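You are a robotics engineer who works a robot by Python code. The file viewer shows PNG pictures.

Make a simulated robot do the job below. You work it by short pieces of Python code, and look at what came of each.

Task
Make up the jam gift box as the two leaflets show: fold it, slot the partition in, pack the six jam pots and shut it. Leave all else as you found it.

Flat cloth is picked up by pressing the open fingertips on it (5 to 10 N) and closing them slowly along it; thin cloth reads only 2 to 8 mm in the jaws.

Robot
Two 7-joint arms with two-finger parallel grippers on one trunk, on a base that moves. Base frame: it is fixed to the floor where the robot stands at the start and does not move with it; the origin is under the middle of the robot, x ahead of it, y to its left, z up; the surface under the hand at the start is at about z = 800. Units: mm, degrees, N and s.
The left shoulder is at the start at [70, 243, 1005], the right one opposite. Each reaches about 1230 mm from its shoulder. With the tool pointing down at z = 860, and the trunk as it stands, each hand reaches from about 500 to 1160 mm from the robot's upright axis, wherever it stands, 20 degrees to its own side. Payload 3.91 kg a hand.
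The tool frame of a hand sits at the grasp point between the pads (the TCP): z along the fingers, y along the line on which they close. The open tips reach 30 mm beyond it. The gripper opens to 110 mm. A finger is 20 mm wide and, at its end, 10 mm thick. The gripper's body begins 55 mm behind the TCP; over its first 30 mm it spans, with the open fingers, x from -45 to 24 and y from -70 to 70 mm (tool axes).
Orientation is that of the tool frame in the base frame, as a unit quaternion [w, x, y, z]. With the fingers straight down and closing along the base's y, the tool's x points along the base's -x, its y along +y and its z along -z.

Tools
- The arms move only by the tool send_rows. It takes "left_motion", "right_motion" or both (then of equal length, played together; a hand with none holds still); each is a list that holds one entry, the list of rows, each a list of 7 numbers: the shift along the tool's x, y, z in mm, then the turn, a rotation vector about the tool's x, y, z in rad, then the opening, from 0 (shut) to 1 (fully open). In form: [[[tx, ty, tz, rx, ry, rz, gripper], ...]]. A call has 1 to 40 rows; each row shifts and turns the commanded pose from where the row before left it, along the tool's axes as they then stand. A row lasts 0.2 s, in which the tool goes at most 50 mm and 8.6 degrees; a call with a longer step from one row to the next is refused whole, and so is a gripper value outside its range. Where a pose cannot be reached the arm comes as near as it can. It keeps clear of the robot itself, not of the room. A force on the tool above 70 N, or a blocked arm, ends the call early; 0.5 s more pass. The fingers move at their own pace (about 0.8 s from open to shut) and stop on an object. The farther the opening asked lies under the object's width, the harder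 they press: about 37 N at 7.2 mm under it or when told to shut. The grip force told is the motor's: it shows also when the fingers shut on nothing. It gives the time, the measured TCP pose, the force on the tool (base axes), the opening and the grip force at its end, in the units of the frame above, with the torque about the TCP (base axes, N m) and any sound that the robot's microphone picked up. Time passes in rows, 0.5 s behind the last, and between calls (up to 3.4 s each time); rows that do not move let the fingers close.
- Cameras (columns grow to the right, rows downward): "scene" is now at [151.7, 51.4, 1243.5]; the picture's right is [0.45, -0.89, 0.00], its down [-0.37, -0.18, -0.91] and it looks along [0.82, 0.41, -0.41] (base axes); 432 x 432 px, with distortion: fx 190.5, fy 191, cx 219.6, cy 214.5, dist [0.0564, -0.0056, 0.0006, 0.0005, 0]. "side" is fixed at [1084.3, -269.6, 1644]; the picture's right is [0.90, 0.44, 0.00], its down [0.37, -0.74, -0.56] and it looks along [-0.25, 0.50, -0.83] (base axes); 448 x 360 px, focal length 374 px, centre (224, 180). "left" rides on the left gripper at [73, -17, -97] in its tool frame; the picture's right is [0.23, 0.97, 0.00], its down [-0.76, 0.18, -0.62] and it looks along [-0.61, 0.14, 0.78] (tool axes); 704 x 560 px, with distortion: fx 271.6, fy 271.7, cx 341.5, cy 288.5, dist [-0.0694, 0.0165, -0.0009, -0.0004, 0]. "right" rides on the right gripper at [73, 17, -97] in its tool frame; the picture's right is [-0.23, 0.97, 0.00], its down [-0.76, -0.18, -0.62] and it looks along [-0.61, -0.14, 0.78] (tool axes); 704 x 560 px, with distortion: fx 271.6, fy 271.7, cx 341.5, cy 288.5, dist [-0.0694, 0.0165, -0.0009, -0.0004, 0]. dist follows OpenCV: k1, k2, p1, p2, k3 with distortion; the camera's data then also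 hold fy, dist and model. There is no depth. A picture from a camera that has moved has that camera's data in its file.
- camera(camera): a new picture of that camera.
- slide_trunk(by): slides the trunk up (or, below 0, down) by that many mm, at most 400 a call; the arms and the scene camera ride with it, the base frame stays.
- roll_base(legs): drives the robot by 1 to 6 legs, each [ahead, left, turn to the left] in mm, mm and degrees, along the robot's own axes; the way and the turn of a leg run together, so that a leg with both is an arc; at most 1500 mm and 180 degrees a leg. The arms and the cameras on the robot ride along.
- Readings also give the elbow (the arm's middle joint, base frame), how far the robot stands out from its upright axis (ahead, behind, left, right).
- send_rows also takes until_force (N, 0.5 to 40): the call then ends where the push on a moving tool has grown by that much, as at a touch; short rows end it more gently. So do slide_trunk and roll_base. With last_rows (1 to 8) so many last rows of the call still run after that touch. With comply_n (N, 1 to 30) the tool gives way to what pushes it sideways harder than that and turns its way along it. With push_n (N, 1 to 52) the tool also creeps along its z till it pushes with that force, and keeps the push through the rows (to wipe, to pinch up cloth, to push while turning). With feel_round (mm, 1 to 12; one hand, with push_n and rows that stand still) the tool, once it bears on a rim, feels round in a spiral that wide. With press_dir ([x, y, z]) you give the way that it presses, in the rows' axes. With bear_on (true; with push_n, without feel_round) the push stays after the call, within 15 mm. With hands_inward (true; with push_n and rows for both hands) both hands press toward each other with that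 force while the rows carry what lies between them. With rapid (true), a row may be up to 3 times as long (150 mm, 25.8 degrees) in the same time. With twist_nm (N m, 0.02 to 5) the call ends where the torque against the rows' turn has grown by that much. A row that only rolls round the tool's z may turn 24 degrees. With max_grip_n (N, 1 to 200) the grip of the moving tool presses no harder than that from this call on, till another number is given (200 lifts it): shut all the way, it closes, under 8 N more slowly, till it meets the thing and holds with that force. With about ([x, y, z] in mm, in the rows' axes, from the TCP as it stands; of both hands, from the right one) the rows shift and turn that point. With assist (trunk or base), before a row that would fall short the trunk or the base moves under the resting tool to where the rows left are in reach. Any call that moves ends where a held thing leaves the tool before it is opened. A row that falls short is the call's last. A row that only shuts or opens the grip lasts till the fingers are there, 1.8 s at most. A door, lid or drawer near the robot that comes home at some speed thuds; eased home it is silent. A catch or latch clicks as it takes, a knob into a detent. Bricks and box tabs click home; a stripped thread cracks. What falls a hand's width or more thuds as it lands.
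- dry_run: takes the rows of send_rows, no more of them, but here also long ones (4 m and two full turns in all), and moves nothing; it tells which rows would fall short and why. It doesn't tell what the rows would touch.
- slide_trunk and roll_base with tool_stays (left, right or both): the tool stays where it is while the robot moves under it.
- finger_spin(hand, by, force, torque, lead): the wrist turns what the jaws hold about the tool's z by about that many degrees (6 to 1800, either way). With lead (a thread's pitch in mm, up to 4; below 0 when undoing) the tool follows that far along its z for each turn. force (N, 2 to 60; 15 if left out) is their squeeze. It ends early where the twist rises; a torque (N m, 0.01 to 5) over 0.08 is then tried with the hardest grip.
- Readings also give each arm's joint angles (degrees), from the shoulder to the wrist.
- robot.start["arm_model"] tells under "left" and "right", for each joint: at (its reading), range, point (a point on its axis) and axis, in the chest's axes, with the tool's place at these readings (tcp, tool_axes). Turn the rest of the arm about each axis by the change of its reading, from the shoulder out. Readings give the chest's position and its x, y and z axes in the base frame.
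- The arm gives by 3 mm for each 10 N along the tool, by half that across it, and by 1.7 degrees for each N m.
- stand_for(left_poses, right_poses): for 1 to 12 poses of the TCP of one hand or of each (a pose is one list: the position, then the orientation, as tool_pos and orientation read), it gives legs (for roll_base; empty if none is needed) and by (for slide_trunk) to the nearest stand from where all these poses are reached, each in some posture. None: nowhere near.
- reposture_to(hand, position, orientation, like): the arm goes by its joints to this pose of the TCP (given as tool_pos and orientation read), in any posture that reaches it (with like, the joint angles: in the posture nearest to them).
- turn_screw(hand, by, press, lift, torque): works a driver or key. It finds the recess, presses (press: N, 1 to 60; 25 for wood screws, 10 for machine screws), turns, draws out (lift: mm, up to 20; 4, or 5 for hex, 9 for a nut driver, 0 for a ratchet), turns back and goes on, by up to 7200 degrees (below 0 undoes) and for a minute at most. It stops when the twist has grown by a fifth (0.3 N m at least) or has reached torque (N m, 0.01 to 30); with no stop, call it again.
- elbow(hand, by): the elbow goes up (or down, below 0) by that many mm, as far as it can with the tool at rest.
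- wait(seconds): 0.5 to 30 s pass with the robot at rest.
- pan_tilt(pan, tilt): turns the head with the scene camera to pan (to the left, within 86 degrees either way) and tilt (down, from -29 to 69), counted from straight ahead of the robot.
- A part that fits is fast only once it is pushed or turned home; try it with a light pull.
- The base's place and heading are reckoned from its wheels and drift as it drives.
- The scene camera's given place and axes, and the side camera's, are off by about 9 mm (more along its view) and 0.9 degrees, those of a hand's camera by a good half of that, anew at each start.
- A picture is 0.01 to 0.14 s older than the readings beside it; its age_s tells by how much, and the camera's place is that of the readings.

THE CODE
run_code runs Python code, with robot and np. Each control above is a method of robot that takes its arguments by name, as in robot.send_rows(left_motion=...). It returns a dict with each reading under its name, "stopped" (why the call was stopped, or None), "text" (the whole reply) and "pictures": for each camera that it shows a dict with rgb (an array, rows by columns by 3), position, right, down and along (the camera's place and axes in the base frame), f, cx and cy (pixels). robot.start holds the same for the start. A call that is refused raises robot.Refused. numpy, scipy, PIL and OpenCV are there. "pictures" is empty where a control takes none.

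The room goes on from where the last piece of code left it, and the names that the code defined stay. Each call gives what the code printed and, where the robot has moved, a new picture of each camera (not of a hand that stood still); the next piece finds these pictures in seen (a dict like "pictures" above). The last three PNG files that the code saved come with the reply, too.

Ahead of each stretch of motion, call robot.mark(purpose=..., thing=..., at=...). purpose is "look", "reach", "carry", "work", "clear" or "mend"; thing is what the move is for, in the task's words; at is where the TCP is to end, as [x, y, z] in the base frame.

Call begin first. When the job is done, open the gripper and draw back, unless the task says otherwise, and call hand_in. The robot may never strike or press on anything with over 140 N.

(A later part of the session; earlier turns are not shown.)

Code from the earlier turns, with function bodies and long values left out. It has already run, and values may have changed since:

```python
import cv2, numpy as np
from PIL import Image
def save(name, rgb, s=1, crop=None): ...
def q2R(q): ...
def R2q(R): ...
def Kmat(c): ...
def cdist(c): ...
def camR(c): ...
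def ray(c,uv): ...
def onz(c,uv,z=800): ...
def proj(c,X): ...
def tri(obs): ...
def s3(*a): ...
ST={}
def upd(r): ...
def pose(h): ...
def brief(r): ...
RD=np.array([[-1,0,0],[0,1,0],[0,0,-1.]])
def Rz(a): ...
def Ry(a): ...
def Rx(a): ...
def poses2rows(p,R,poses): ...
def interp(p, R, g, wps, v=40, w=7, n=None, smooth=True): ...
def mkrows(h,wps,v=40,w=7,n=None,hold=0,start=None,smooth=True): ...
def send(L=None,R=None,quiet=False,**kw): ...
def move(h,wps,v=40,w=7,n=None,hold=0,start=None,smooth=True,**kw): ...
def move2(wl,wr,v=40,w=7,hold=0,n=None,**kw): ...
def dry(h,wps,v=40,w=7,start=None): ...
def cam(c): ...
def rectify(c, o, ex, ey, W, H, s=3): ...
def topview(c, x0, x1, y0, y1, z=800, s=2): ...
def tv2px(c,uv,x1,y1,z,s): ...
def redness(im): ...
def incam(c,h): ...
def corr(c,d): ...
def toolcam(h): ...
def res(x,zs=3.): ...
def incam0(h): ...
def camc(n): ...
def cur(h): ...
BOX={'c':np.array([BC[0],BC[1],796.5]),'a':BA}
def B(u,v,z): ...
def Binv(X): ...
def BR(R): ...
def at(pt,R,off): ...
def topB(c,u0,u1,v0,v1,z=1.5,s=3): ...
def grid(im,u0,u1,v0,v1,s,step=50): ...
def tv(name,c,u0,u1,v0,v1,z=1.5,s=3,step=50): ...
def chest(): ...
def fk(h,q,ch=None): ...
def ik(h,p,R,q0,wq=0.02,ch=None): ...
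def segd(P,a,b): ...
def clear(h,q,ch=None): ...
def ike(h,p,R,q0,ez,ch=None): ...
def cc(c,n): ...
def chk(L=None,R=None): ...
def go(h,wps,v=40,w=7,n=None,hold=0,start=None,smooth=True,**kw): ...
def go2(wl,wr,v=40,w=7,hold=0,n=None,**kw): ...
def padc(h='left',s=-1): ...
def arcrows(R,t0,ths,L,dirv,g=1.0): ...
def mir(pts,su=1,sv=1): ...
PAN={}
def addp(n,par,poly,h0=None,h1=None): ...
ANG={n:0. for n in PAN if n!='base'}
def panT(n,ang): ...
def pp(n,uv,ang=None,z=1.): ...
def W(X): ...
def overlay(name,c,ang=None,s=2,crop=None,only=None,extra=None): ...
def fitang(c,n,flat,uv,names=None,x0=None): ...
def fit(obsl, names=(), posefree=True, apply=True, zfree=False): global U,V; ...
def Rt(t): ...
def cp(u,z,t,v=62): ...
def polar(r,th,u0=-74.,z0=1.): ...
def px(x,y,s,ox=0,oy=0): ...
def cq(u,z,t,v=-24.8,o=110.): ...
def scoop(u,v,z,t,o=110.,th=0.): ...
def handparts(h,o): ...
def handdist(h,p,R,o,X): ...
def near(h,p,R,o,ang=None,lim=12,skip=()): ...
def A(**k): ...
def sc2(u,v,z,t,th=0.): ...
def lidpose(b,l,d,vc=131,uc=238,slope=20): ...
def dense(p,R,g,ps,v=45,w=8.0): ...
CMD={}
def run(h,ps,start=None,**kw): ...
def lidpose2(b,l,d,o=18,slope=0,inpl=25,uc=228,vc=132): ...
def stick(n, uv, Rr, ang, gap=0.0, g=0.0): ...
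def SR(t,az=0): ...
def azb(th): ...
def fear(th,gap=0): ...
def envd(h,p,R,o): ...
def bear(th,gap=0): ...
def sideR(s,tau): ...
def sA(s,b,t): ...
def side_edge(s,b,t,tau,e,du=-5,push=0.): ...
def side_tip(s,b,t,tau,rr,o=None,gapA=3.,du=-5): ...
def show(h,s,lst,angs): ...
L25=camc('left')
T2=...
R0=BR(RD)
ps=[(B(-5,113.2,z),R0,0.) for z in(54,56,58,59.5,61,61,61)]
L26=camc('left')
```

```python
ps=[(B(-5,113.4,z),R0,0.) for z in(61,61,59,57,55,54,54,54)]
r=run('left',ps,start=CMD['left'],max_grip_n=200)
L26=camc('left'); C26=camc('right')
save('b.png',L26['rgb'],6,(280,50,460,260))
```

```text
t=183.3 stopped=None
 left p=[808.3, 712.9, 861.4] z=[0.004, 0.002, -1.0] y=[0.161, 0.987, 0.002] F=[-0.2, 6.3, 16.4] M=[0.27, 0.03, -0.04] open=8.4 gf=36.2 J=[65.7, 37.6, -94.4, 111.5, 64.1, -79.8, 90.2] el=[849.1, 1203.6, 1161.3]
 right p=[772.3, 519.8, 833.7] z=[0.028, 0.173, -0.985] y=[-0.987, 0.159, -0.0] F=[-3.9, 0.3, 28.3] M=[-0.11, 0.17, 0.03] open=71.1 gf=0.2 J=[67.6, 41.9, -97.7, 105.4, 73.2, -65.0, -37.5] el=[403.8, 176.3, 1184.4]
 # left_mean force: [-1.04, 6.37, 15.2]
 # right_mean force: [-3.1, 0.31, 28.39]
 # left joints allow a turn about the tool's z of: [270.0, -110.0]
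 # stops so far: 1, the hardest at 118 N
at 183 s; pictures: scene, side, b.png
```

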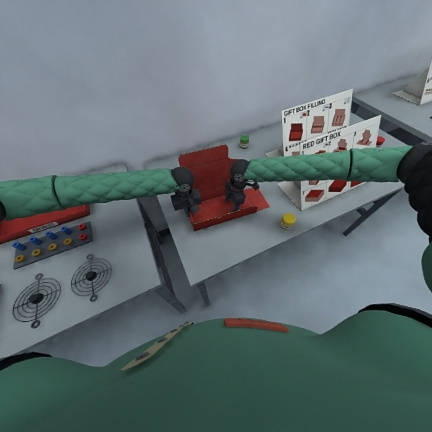

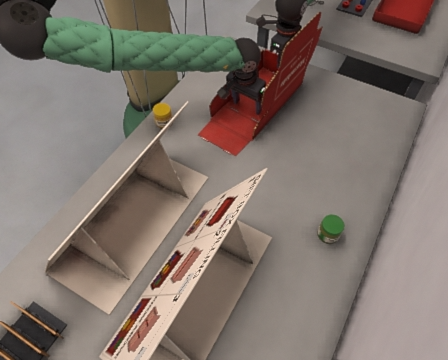

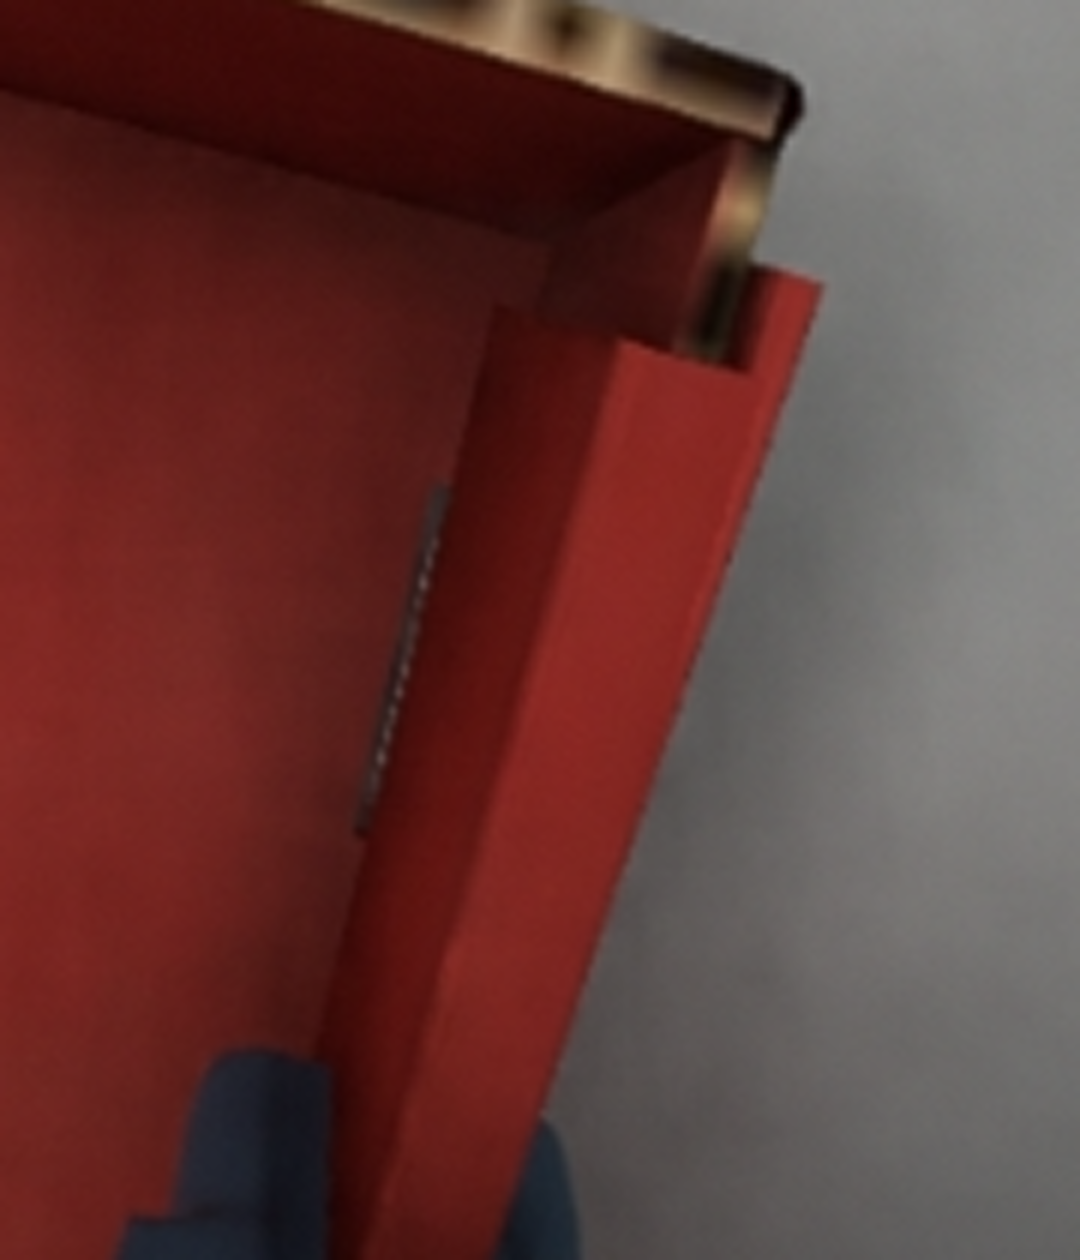

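```python
print(r['text']); print(r.keys())
ps=[(B(-5,113.6,58),R0,0.)]+[(B(-5,113.6,60),R0,17/110)]*4
r=run('left',ps,start=CMD['left'])
L26=camc('left')
save('b.png',L26['rgb'],6,(280,50,460,260))
```

```text
time: 183.3
left_tool_pos: [808.3, 712.9, 861.4]
left_orientation: [0.002, 0.081, 0.997, 0.001]
left_ft_force: [-0.2, 6.3, 16.4]
left_mean force: [-1.04, 6.37, 15.2]
left_moment: [0.27, 0.03, -0.04]
left_opening: 8.4
left_gripper_force: 36.2
left_joint angles: [65.7, 37.6, -94.4, 111.5, 64.1, -79.8, 90.2]
left_elbow: [849.1, 1203.6, 1161.3]
right_tool_pos: [772.3, 519.8, 833.7]
right_orientation: [0.067, -0.646, 0.758, 0.057]
right_ft_force: [-3.9, 0.3, 28.3]
right_mean force: [-3.1, 0.31, 28.39]
right_still pressing with: 28
right_moment: [-0.11, 0.17, 0.03]
right_opening: 71.1
right_gripper_force: 0.2
right_joint angles: [67.6, 41.9, -97.7, 105.4, 73.2, -65.0, -37.5]
right_elbow: [403.8, 176.3, 1184.4]
left joints allow a turn about the tool's z of: [270.0, -110.0]
trunk travel left (down, up): [-795.0, 145.0]
robot x, y, heading: [196.1, 883.9, -22.3]
stands out: [740.0, 270.0, 623.0, 661.0]
chest position: [204.8, 881.3, 1350.6]
chest axes: [[0.9244, -0.3814, -0.0056], [0.3814, 0.9244, -0.0003], [0.0053, -0.0019, 1.0]]
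head pan, tilt: [-5.9, 54.9]
stops so far: 1, the hardest at 118 N
dict_keys(['stopped', 'text', 'time', 'left_tool_pos', 'left_orientation', 'left_ft_force', 'left_mean force', 'left_moment', 'left_opening', 'left_gripper_force', 'left_joint angles', 'left_elbow', 'right_tool_pos', 'right_orientation', 'right_ft_force', 'right_mean force', 'right_still pressing with', 'right_moment', 'right_opening', 'right_gripper_force', 'right_joint angles', 'right_elbow', "left joints allow a turn about the tool's z of", 'trunk travel left (down, up)', 'robot x, y, heading', 'stands out', 'chest position', 'chest axes', 'head pan, tilt', 'stops so far', 'pictures'])
t=184.7 stopped=None
 left p=[808.7, 712.6, 861.7] z=[0.001, -0.008, -1.0] y=[0.161, 0.987, -0.008] F=[0.4, -2.5, -0.3] M=[-0.04, 0.0, 0.0] open=17.4 gf=0.8 J=[65.5, 37.9, -94.1, 111.8, 64.1, -79.4, 90.1] el=[848.7, 1205.8, 1161.6]
 right p=[772.3, 519.7, 833.7] z=[0.028, 0.176, -0.984] y=[-0.987, 0.159, 0.0] F=[-1.6, 0.4, 27.0] M=[-0.08, 0.13, 0.0] open=71.1 gf=0.1 J=[67.6, 42.0, -97.7, 105.7, 73.0, -65.0, -37.3] el=[404.9, 169.6, 1181.7]
 # left_mean force: [-0.07, -1.31, -0.22]
 # right_mean force: [-3.14, 1.18, 27.22]
 # left joints allow a turn about the tool's z of: [270.0, -110.0]
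 # stops so far: 1, the hardest at 118 N
at 185 s; pictures: scene, left, side, b.png
```

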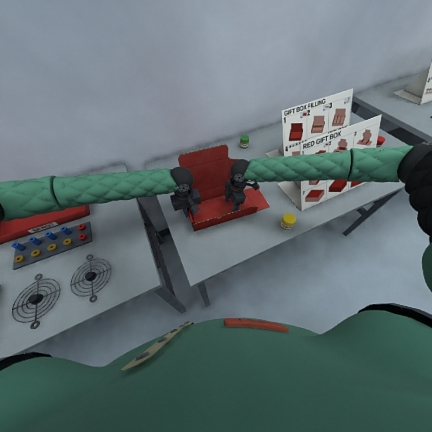

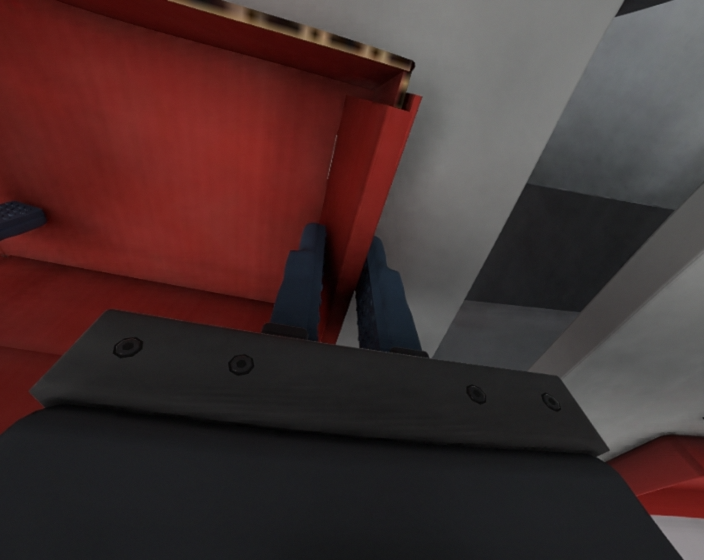

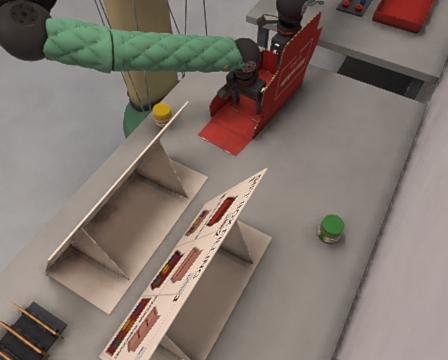

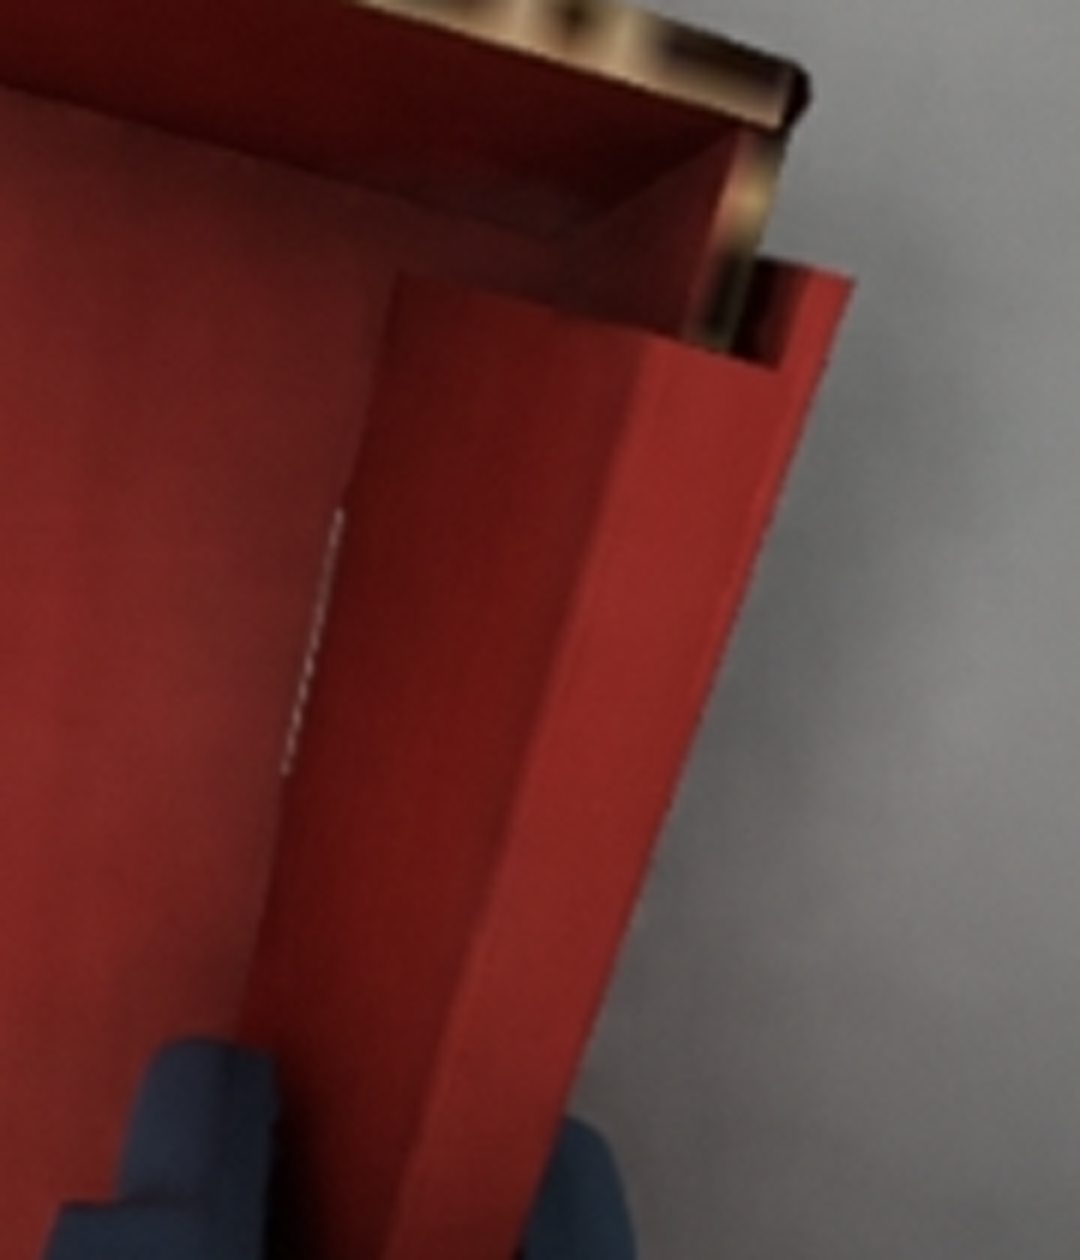

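```python
import inspect
for n in PAN: print(n, PAN[n]['par'], None if PAN[n].get('h') is None else np.round(PAN[n]['h'],1).tolist(), np.round(PAN[n]['poly'],1).tolist(), round(ANG.get(n,0),1))
cl=camc('left'); cr=camc('right'); cs=camc('scene'); cd=camc('side')
save('a.png',cl['rgb'],1.5); save('b.png',cr['rgb'],1.5); save('c.png',np.hstack([cv2.resize(cs['rgb'],(864,864),interpolation=cv2.INTER_CUBIC)]))
print(BOX, CMD)
```

```text
base None None [[74.0, 116.0], [-74.0, 116.0], [-74.0, -116.0], [74.0, -116.0]] 0
front base [[-74.0, 0.0], [-74.0, 1.0]] [[-74.0, 113.0], [-142.0, 113.0], [-142.0, 12.0], [-132.0, 0.0], [-142.0, -12.0], [-142.0, -113.0], [-74.0, -113.0]] 82.5
back base [[74.0, 0.0], [74.0, -1.0]] [[74.0, 113.0], [143.0, 113.0], [145.0, 104.0], [145.0, -104.0], [143.0, -113.0], [74.0, -113.0]] 87.4
lid back [[145.0, 0.0], [145.0, -1.0]] [[145.0, 104.0], [290.0, 104.0], [290.0, -104.0], [145.0, -104.0]] 0.9
tuck lid [[290.0, 0.0], [290.0, -1.0]] [[290.0, 99.5], [336.0, 99.5], [348.0, 95.0], [354.0, 82.0], [354.0, -82.0], [348.0, -95.0], [336.0, -99.5], [290.0, -99.5]] -0.2
feL front [[0.0, 113.0], [1.0, 113.0]] [[-77.0, 113.0], [-77.0, 180.0], [-80.0, 183.0], [-125.5, 183.0], [-137.5, 159.0], [-140.5, 113.0]] 92.3
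beL back [[0.0, 113.0], [1.0, 113.0]] [[77.0, 113.0], [77.0, 180.0], [80.0, 183.0], [126.5, 183.0], [138.5, 159.0], [141.5, 113.0]] 91.2
outL base [[0.0, 116.0], [1.0, 116.0]] [[75.0, 116.0], [75.0, 185.0], [-75.0, 185.0], [-75.0, 116.0]] 0.0
topL outL [[0.0, 185.0], [1.0, 185.0]] [[71.0, 185.0], [71.0, 191.0], [-71.0, 191.0], [-71.0, 185.0]] 0.0
inL topL [[0.0, 191.0], [1.0, 191.0]] [[71.0, 191.0], [69.0, 259.0], [52.0, 259.0], [52.0, 262.5], [27.0, 262.5], [27.0, 259.0], [-27.0, 259.0], [-27.0, 262.5], [-52.0, 262.5], [-52.0, 259.0], [-69.0, 259.0], [-71.0, 191.0]] 0.0
dustL lid [[0.0, 104.0], [1.0, 104.0]] [[147.0, 104.0], [148.0, 112.0], [157.0, 128.0], [180.0, 149.0], [207.0, 165.0], [265.0, 165.0], [284.0, 104.0]] 5.8
feR front [[0.0, -113.0], [-1.0, -113.0]] [[-77.0, -113.0], [-77.0, -180.0], [-80.0, -183.0], [-125.5, -183.0], [-137.5, -159.0], [-140.5, -113.0]] 0.0
beR back [[0.0, -113.0], [-1.0, -113.0]] [[77.0, -113.0], [77.0, -180.0], [80.0, -183.0], [126.5, -183.0], [138.5, -159.0], [141.5, -113.0]] 0.0
outR base [[0.0, -116.0], [-1.0, -116.0]] [[75.0, -116.0], [75.0, -185.0], [-75.0, -185.0], [-75.0, -116.0]] 0.0
topR outR [[0.0, -185.0], [-1.0, -185.0]] [[71.0, -185.0], [71.0, -191.0], [-71.0, -191.0], [-71.0, -185.0]] 0.0
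inR topR [[0.0, -191.0], [-1.0, -191.0]] [[71.0, -191.0], [69.0, -259.0], [52.0, -259.0], [52.0, -262.5], [27.0, -262.5], [27.0, -259.0], [-27.0, -259.0], [-27.0, -262.5], [-52.0, -262.5], [-52.0, -259.0], [-69.0, -259.0], [-71.0, -191.0]] 0.0
dustR lid [[0.0, -104.0], [-1.0, -104.0]] [[147.0, -104.0], [148.0, -112.0], [157.0, -128.0], [180.0, -149.0], [207.0, -165.0], [265.0, -165.0], [284.0, -104.0]] 0.0
{'c': array([795.66, 600.62, 801.  ]), 'a': np.float64(-9.273453047341757)} {'left': (array([809.03, 713.54, 861.  ]), array([[-0.99,  0.16,  0.  ],
       [ 0.16,  0.99,  0.  ],
       [ 0.  ,  0.  , -1.  ]]))}
at 185 s; pictures: a.png, b.png, c.png
```

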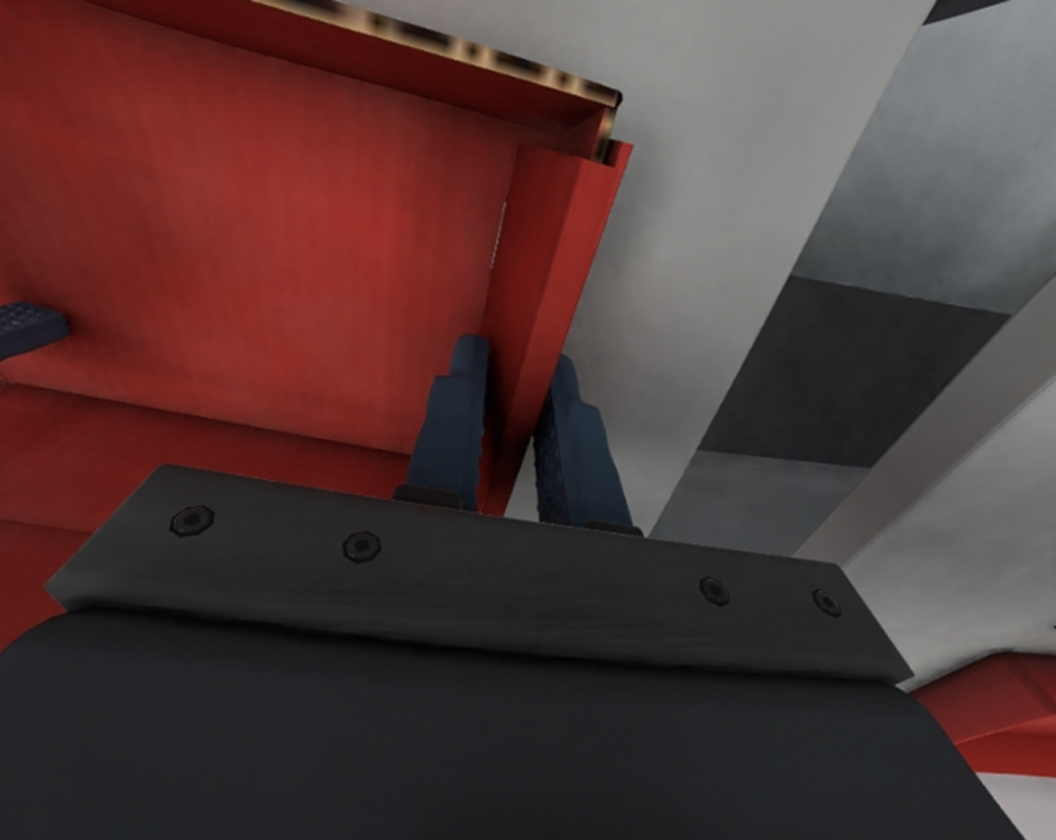

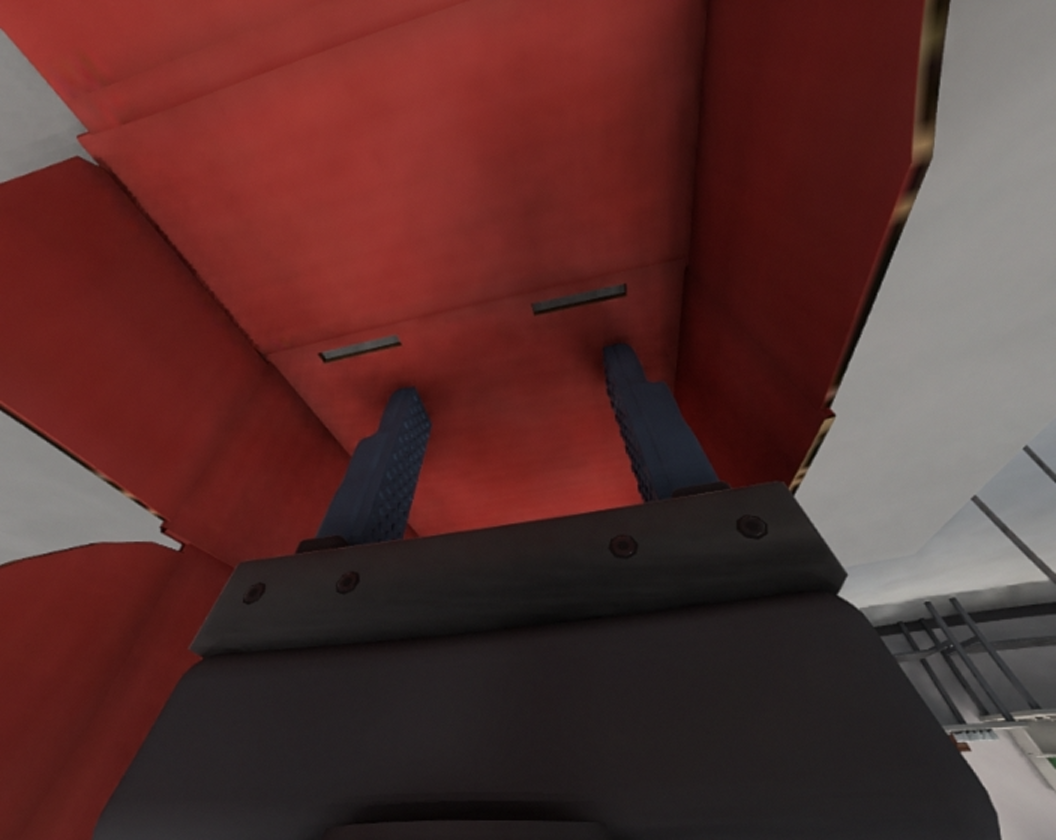

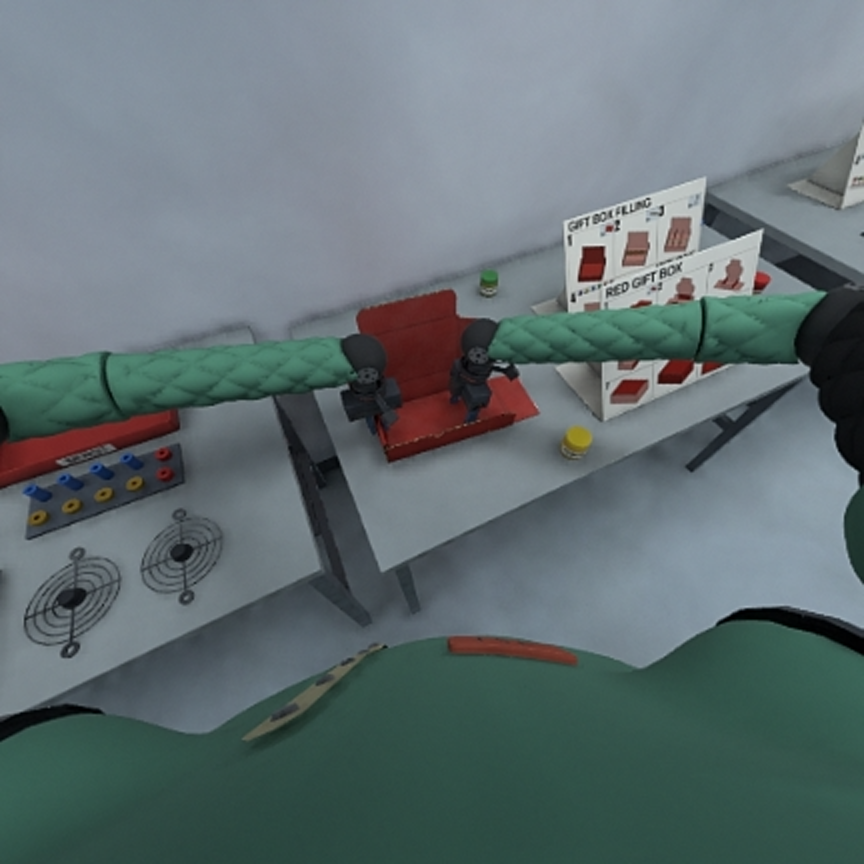

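```python
save('a.png',cl['rgb'],5,crop=(290,40,450,240))
overlay('b.png',cl,sA(1,90,88),s=5,crop=(290,40,450,240),only=['base','front','outL','topL','inL','feL'])
save('c.png',cd['rgb'],4,crop=(130,30,330,200))
print({k:ST[k] for k in ST if 'left' in k or 'right' in k})
print(Binv(pose('left')[0]),Binv(pose('right')[0]))
```

```text
{'left_tool_pos': [808.7, 712.6, 861.7], 'left_orientation': [0.001, 0.081, 0.997, -0.004], 'left_ft_force': [0.4, -2.5, -0.3], 'left_moment': [-0.04, 0.0, 0.0], 'left_opening': 17.4, 'left_gripper_force': 0.8, 'left_joint angles': [65.5, 37.9, -94.1, 111.8, 64.1, -79.4, 90.1], 'left_elbow': [848.7, 1205.8, 1161.6], 'right_tool_pos': [772.3, 519.7, 833.7], 'right_orientation': [0.068, -0.646, 0.758, 0.058], 'right_ft_force': [-1.6, 0.4, 27.0], 'right_moment': [-0.08, 0.13, 0.0], 'right_opening': 71.1, 'right_gripper_force': 0.1, 'right_joint angles': [67.6, 42.0, -97.7, 105.7, 73.0, -65.0, -37.3], 'right_elbow': [404.9, 169.6, 1181.7], 'trunk travel left (down, up)': [-795.0, 145.0], "right joints allow a turn about the tool's z of": [220.0, -130.0], "left joints allow a turn about the tool's z of": [270.0, -110.0], 'left hand out of reach, approached as far as the arm can': 'row 11 (row 11: joint 1, 2 at its end (1 is at the shoulder); short by 15.0 mm and 7.0 degrees)', 'stopped in row 5 (right hand)': "the force on the tool changed by as much as was asked; the commanded pose now lies on the row's line, as far along as the tool got", 'right_still pressing with': 28, 'stopped in row 5 (left hand)': "the force on the tool changed by as much as was asked; the commanded pose now lies on the row's line, as far along as the tool got", 'left_mean force': [-0.07, -1.31, -0.22], 'right_mean force': [-3.14, 1.18, 27.22], 'stopped in row 6 (left hand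)': "the force on the tool changed by as much as was asked; the commanded pose now lies on the row's line, as far along as the tool got", 'stopped in row 3 (left hand)': "the force on the tool changed by as much as was asked; the commanded pose now lies on the row's line, as far along as the tool got", 'left_still pressing with': 14, 'stopped in row 4 (left hand)': "the force on the tool changed by as much as was asked; the commanded pose now lies on the row's line, as far along as the tool got", 'stopped in row 7 (right hand)': 'the force on the tool passed its limit at 118 N (the readings are from after the stop); the commanded pose is now the measured one', 'stopped in row 7 (left hand)': "the force on the tool changed by as much as was asked; the commanded pose now lies on the row's line, as far along as the tool got", 'stopped in row 3 (right hand)': "the force on the tool changed by as much as was asked; the commanded pose now lies on the row's line, as far along as the tool got", 'stopped in row 2 (right hand)': "the force on the tool changed by as much as was asked; the commanded pose now lies on the row's line, as far along as the tool got"}
[ -5.18 112.62  60.7 ] [-10.02 -83.62  32.7 ]
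at 185 s; pictures: a.png, b.png, c.png
```

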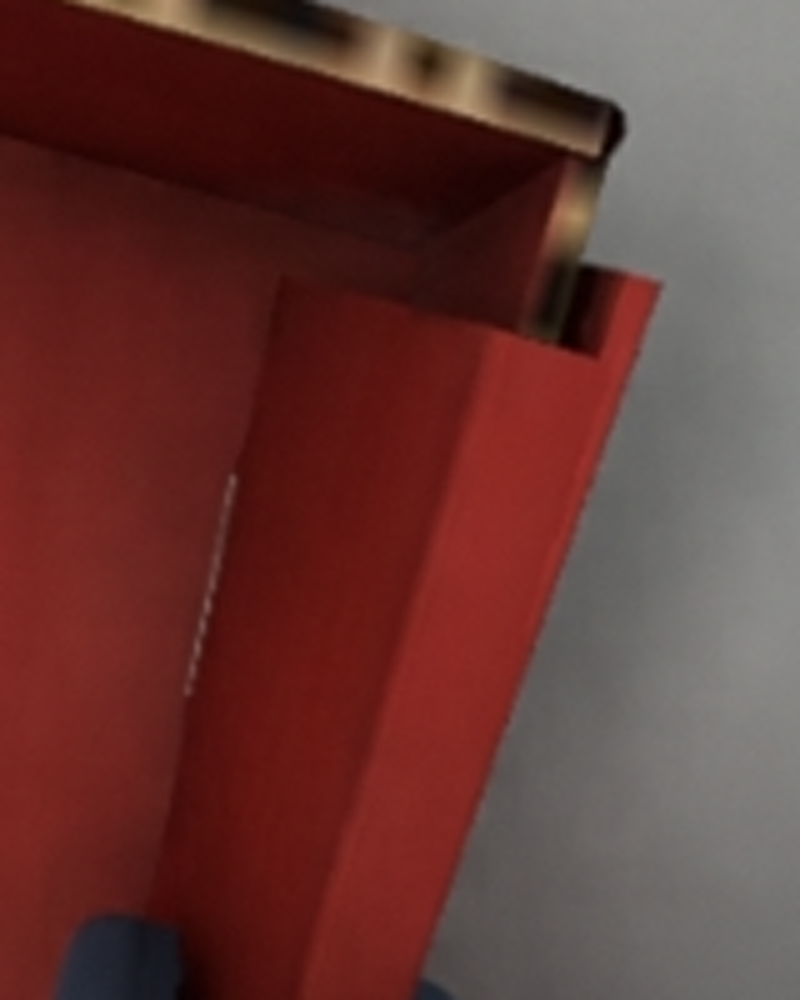

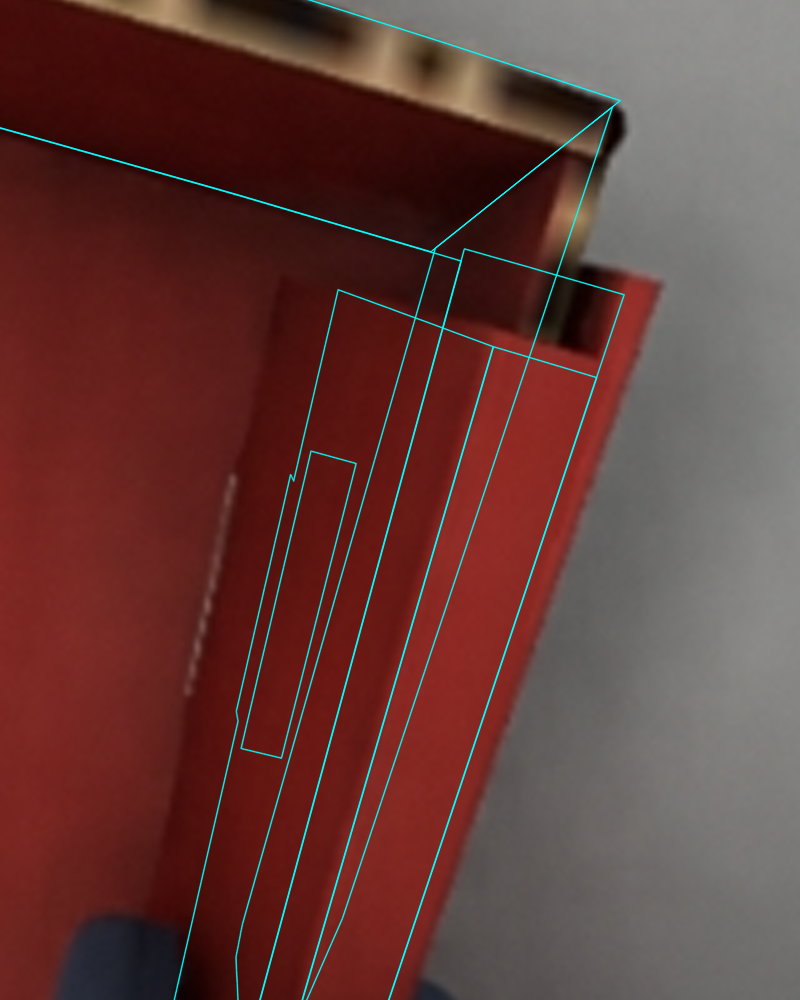

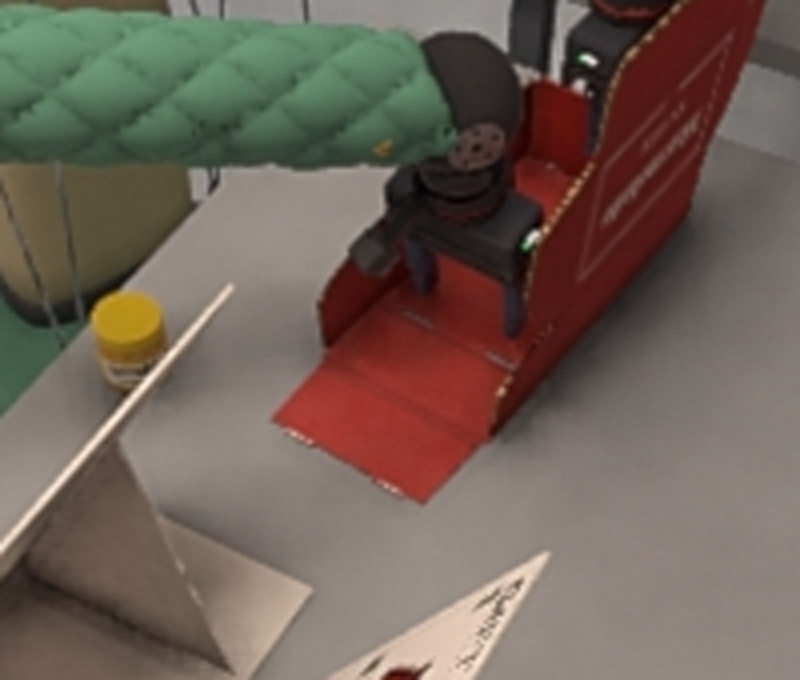

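```python
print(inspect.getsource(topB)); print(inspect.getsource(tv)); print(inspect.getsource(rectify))
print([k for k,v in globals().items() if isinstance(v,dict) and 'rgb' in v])
def rectB(c,u0,u1,v0,v1,z=2.,s=8):
    us=np.arange(u1,u0,-1/s); vs=np.arange(v1,v0,-1/s)
    VV,UU=np.meshgrid(vs,us)
    X=W(np.c_[UU.ravel(),VV.ravel(),np.full(UU.size,z)]); uv=proj(c,X).reshape(UU.shape+(2,)).astype(np.float32)
    return cv2.remap(c['rgb'],uv[...,0],uv[...,1],cv2.INTER_CUBIC),us,vs
im,us,vs=rectB(cr,-80,80,-210,-90,s=7)
g=im.astype(float); g=np.clip((g-40)*2.0,0,255).astype(np.uint8)
for v in range(-210,-89,10): 
    x=int((-90-v)*7); cv2.line(g,(x,0),(x,12),(255,255,0),1); cv2.putText(g,str(-v),(x-12,26),0,0.4,(255,255,0))
Image.fromarray(g).save('a.png')
pr=im[(us>-15)&(us<15)].astype(float).mean(0)[:,0]
import matplotlib; matplotlib.use('Agg')
```

```text
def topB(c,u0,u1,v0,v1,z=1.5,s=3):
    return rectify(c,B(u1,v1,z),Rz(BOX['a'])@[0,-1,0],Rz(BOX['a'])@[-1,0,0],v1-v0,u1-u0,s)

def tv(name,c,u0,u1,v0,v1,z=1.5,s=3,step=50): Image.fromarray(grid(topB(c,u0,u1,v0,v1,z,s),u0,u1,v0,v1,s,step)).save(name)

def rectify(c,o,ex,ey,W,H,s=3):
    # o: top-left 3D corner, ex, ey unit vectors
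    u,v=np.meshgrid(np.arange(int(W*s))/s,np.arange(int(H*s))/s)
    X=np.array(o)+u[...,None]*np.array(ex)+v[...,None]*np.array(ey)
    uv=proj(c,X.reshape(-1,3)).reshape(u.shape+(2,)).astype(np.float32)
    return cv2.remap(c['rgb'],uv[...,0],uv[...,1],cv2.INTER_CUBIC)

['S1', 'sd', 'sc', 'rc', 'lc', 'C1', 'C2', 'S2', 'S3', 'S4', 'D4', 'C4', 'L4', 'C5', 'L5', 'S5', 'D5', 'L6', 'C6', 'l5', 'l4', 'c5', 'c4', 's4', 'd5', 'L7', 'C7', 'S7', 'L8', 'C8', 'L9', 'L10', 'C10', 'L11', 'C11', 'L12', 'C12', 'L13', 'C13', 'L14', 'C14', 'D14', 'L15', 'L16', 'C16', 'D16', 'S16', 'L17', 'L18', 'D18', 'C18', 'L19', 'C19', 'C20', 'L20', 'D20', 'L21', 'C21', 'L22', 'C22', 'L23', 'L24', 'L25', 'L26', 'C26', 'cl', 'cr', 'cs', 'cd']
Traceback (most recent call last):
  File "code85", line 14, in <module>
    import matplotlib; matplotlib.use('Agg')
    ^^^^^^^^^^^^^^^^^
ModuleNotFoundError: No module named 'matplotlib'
at 185 s; pictures: a.png
```

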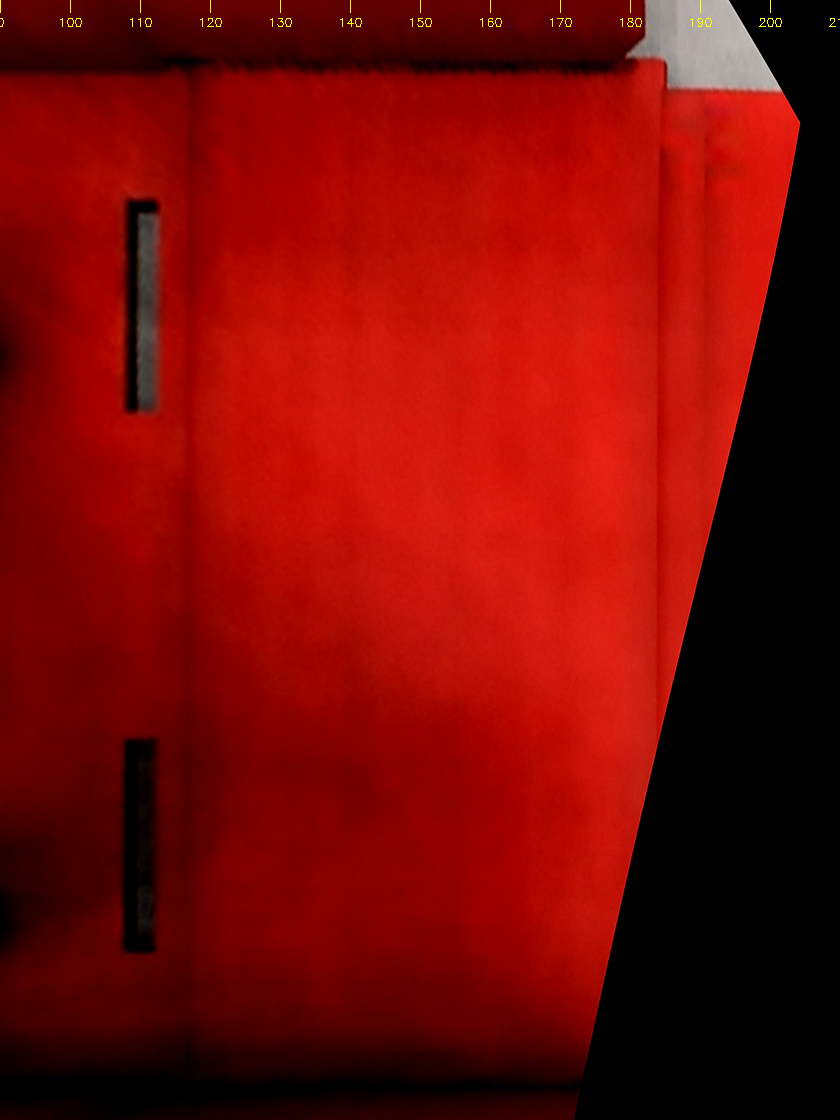

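```python
for n in ['L23','L24','L25','L26']:
    c=globals()[n]; print(n,Binv(c['position']))
def enh(im,lo=20,g=1.8): return np.clip((im.astype(float)-lo)*g,0,255).astype(np.uint8)
save('a.png',np.hstack([enh(L25['rgb'])[40:240,300:440],enh(L26['rgb'])[40:240,300:440],enh(cl['rgb'])[40:240,300:440]]),4)
```

```text
L23 [-67.17 186.32 108.08]
L24 [-76.81 290.21 142.69]
L25 [-74.38 133.23 231.23]
L26 [-74.66  96.1  155.71]
at 185 s; pictures: a.png
```

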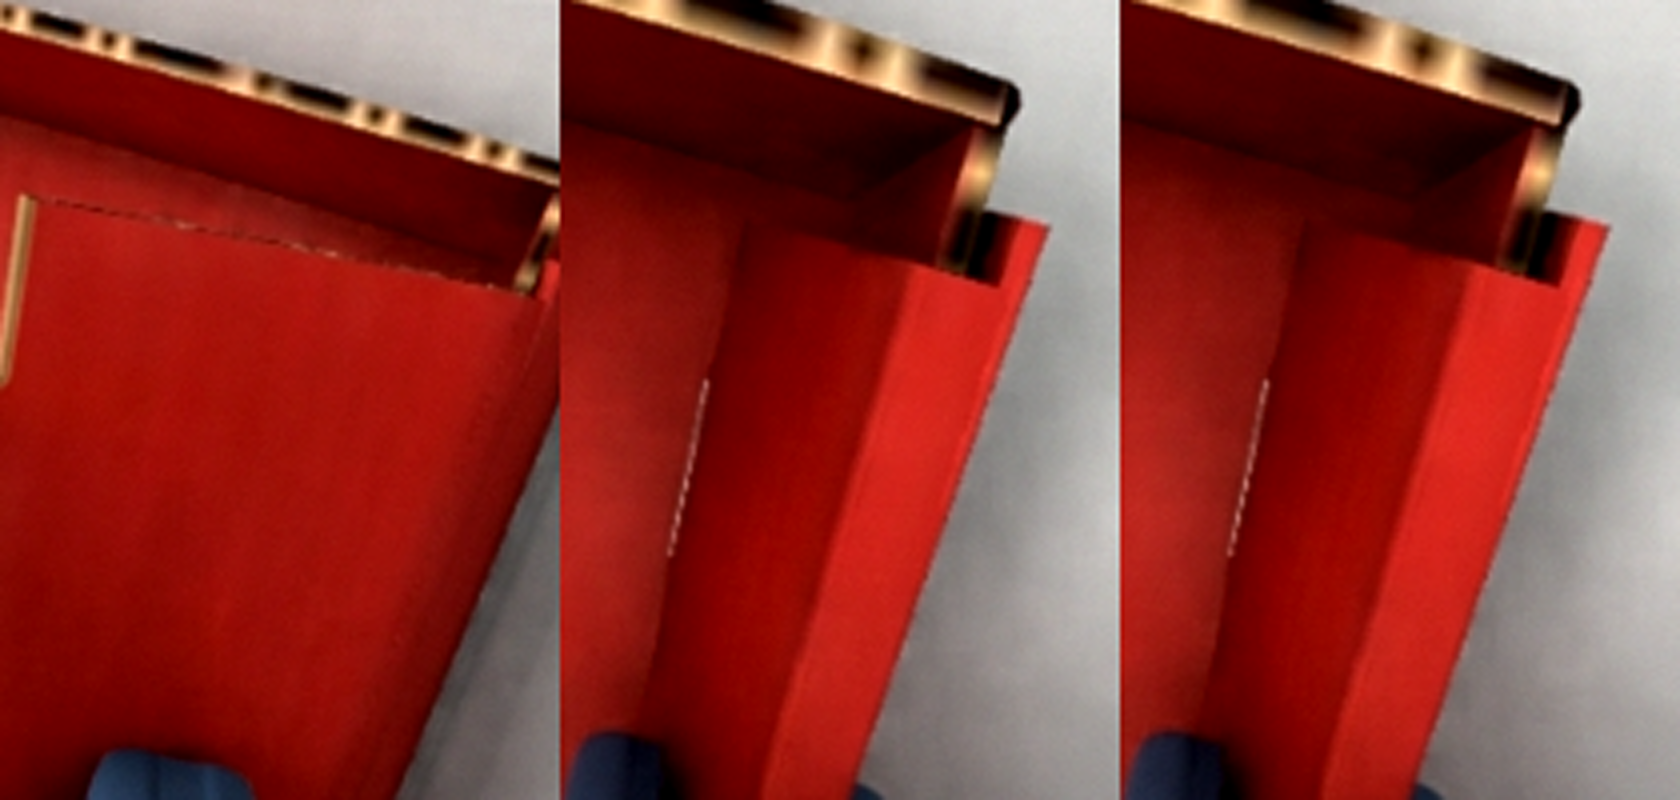

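```python
robot.mark(purpose='work',thing='left side wall tabs of the gift box',at=B(-5,113,45).round().tolist())
r=run('left',[(B(-5,113.3,60.5),BR(RD),0.0)]*1+[(B(-5,113.3,60.5),BR(RD),0.0)]*4,start=CMD['left'],max_grip_n=18)
L27=camc('left')
r=run('left',[(B(-5,113.3,60.5-3*k),BR(RD),0.0) for k in range(1,7)],start=CMD['left'],until_force=40)
L28=camc('left')
save('a.png',np.hstack([enh(L27['rgb'])[20:240,300:450],enh(L28['rgb'])[20:240,300:450]]),5)
print(Binv(pose('left')[0]))
```

```text
t=186.0 stopped=None
 left p=[807.9, 714.9, 864.4] z=[0.007, -0.007, -1.0] y=[0.158, 0.988, -0.005] F=[-1.3, 3.2, -0.4] M=[0.09, -0.05, 0.01] open=8.9 gf=20.2 J=[65.6, 37.9, -94.1, 111.9, 63.9, -79.7, 90.5] el=[848.7, 1205.8, 1161.6]
 right p=[772.3, 520.0, 833.7] z=[0.028, 0.173, -0.985] y=[-0.987, 0.159, -0.0] F=[-1.4, 0.0, 27.4] M=[-0.09, 0.2, 0.06] open=71.0 gf=0.0 J=[67.6, 42.0, -97.7, 105.7, 73.0, -65.0, -37.3] el=[403.9, 172.1, 1182.4]
 # left_mean force: [0.47, 1.4, 0.44]
 # right_mean force: [-1.04, 0.22, 27.44]
 # left joints allow a turn about the tool's z of: [270.0, -110.0]
 # stops so far: 1, the hardest at 118 N
t=187.8 stopped=None
 left p=[809.9, 713.7, 852.4] z=[0.008, -0.001, -1.0] y=[0.159, 0.987, 0.001] F=[1.3, 9.8, 19.4] M=[0.32, 0.01, -0.02] open=9.6 gf=16.6 J=[64.9, 37.4, -94.3, 110.7, 63.3, -79.4, 89.9] el=[846.0, 1202.0, 1152.2]
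 right p=[772.3, 520.0, 833.7] z=[0.028, 0.173, -0.985] y=[-0.987, 0.159, -0.0] F=[-1.3, 0.1, 27.8] M=[-0.15, 0.17, -0.01] open=71.0 gf=0.0 J=[67.6, 41.9, -97.7, 105.4, 73.1, -65.0, -37.5] el=[407.5, 174.9, 1182.0]
 # left joints allow a turn about the tool's z of: [270.0, -120.0]
 # heard: click, click
 # stops so far: 1, the hardest at 118 N
[ -4.17 113.9   51.4 ]
at 188 s; pictures: scene, left, side, a.png
```

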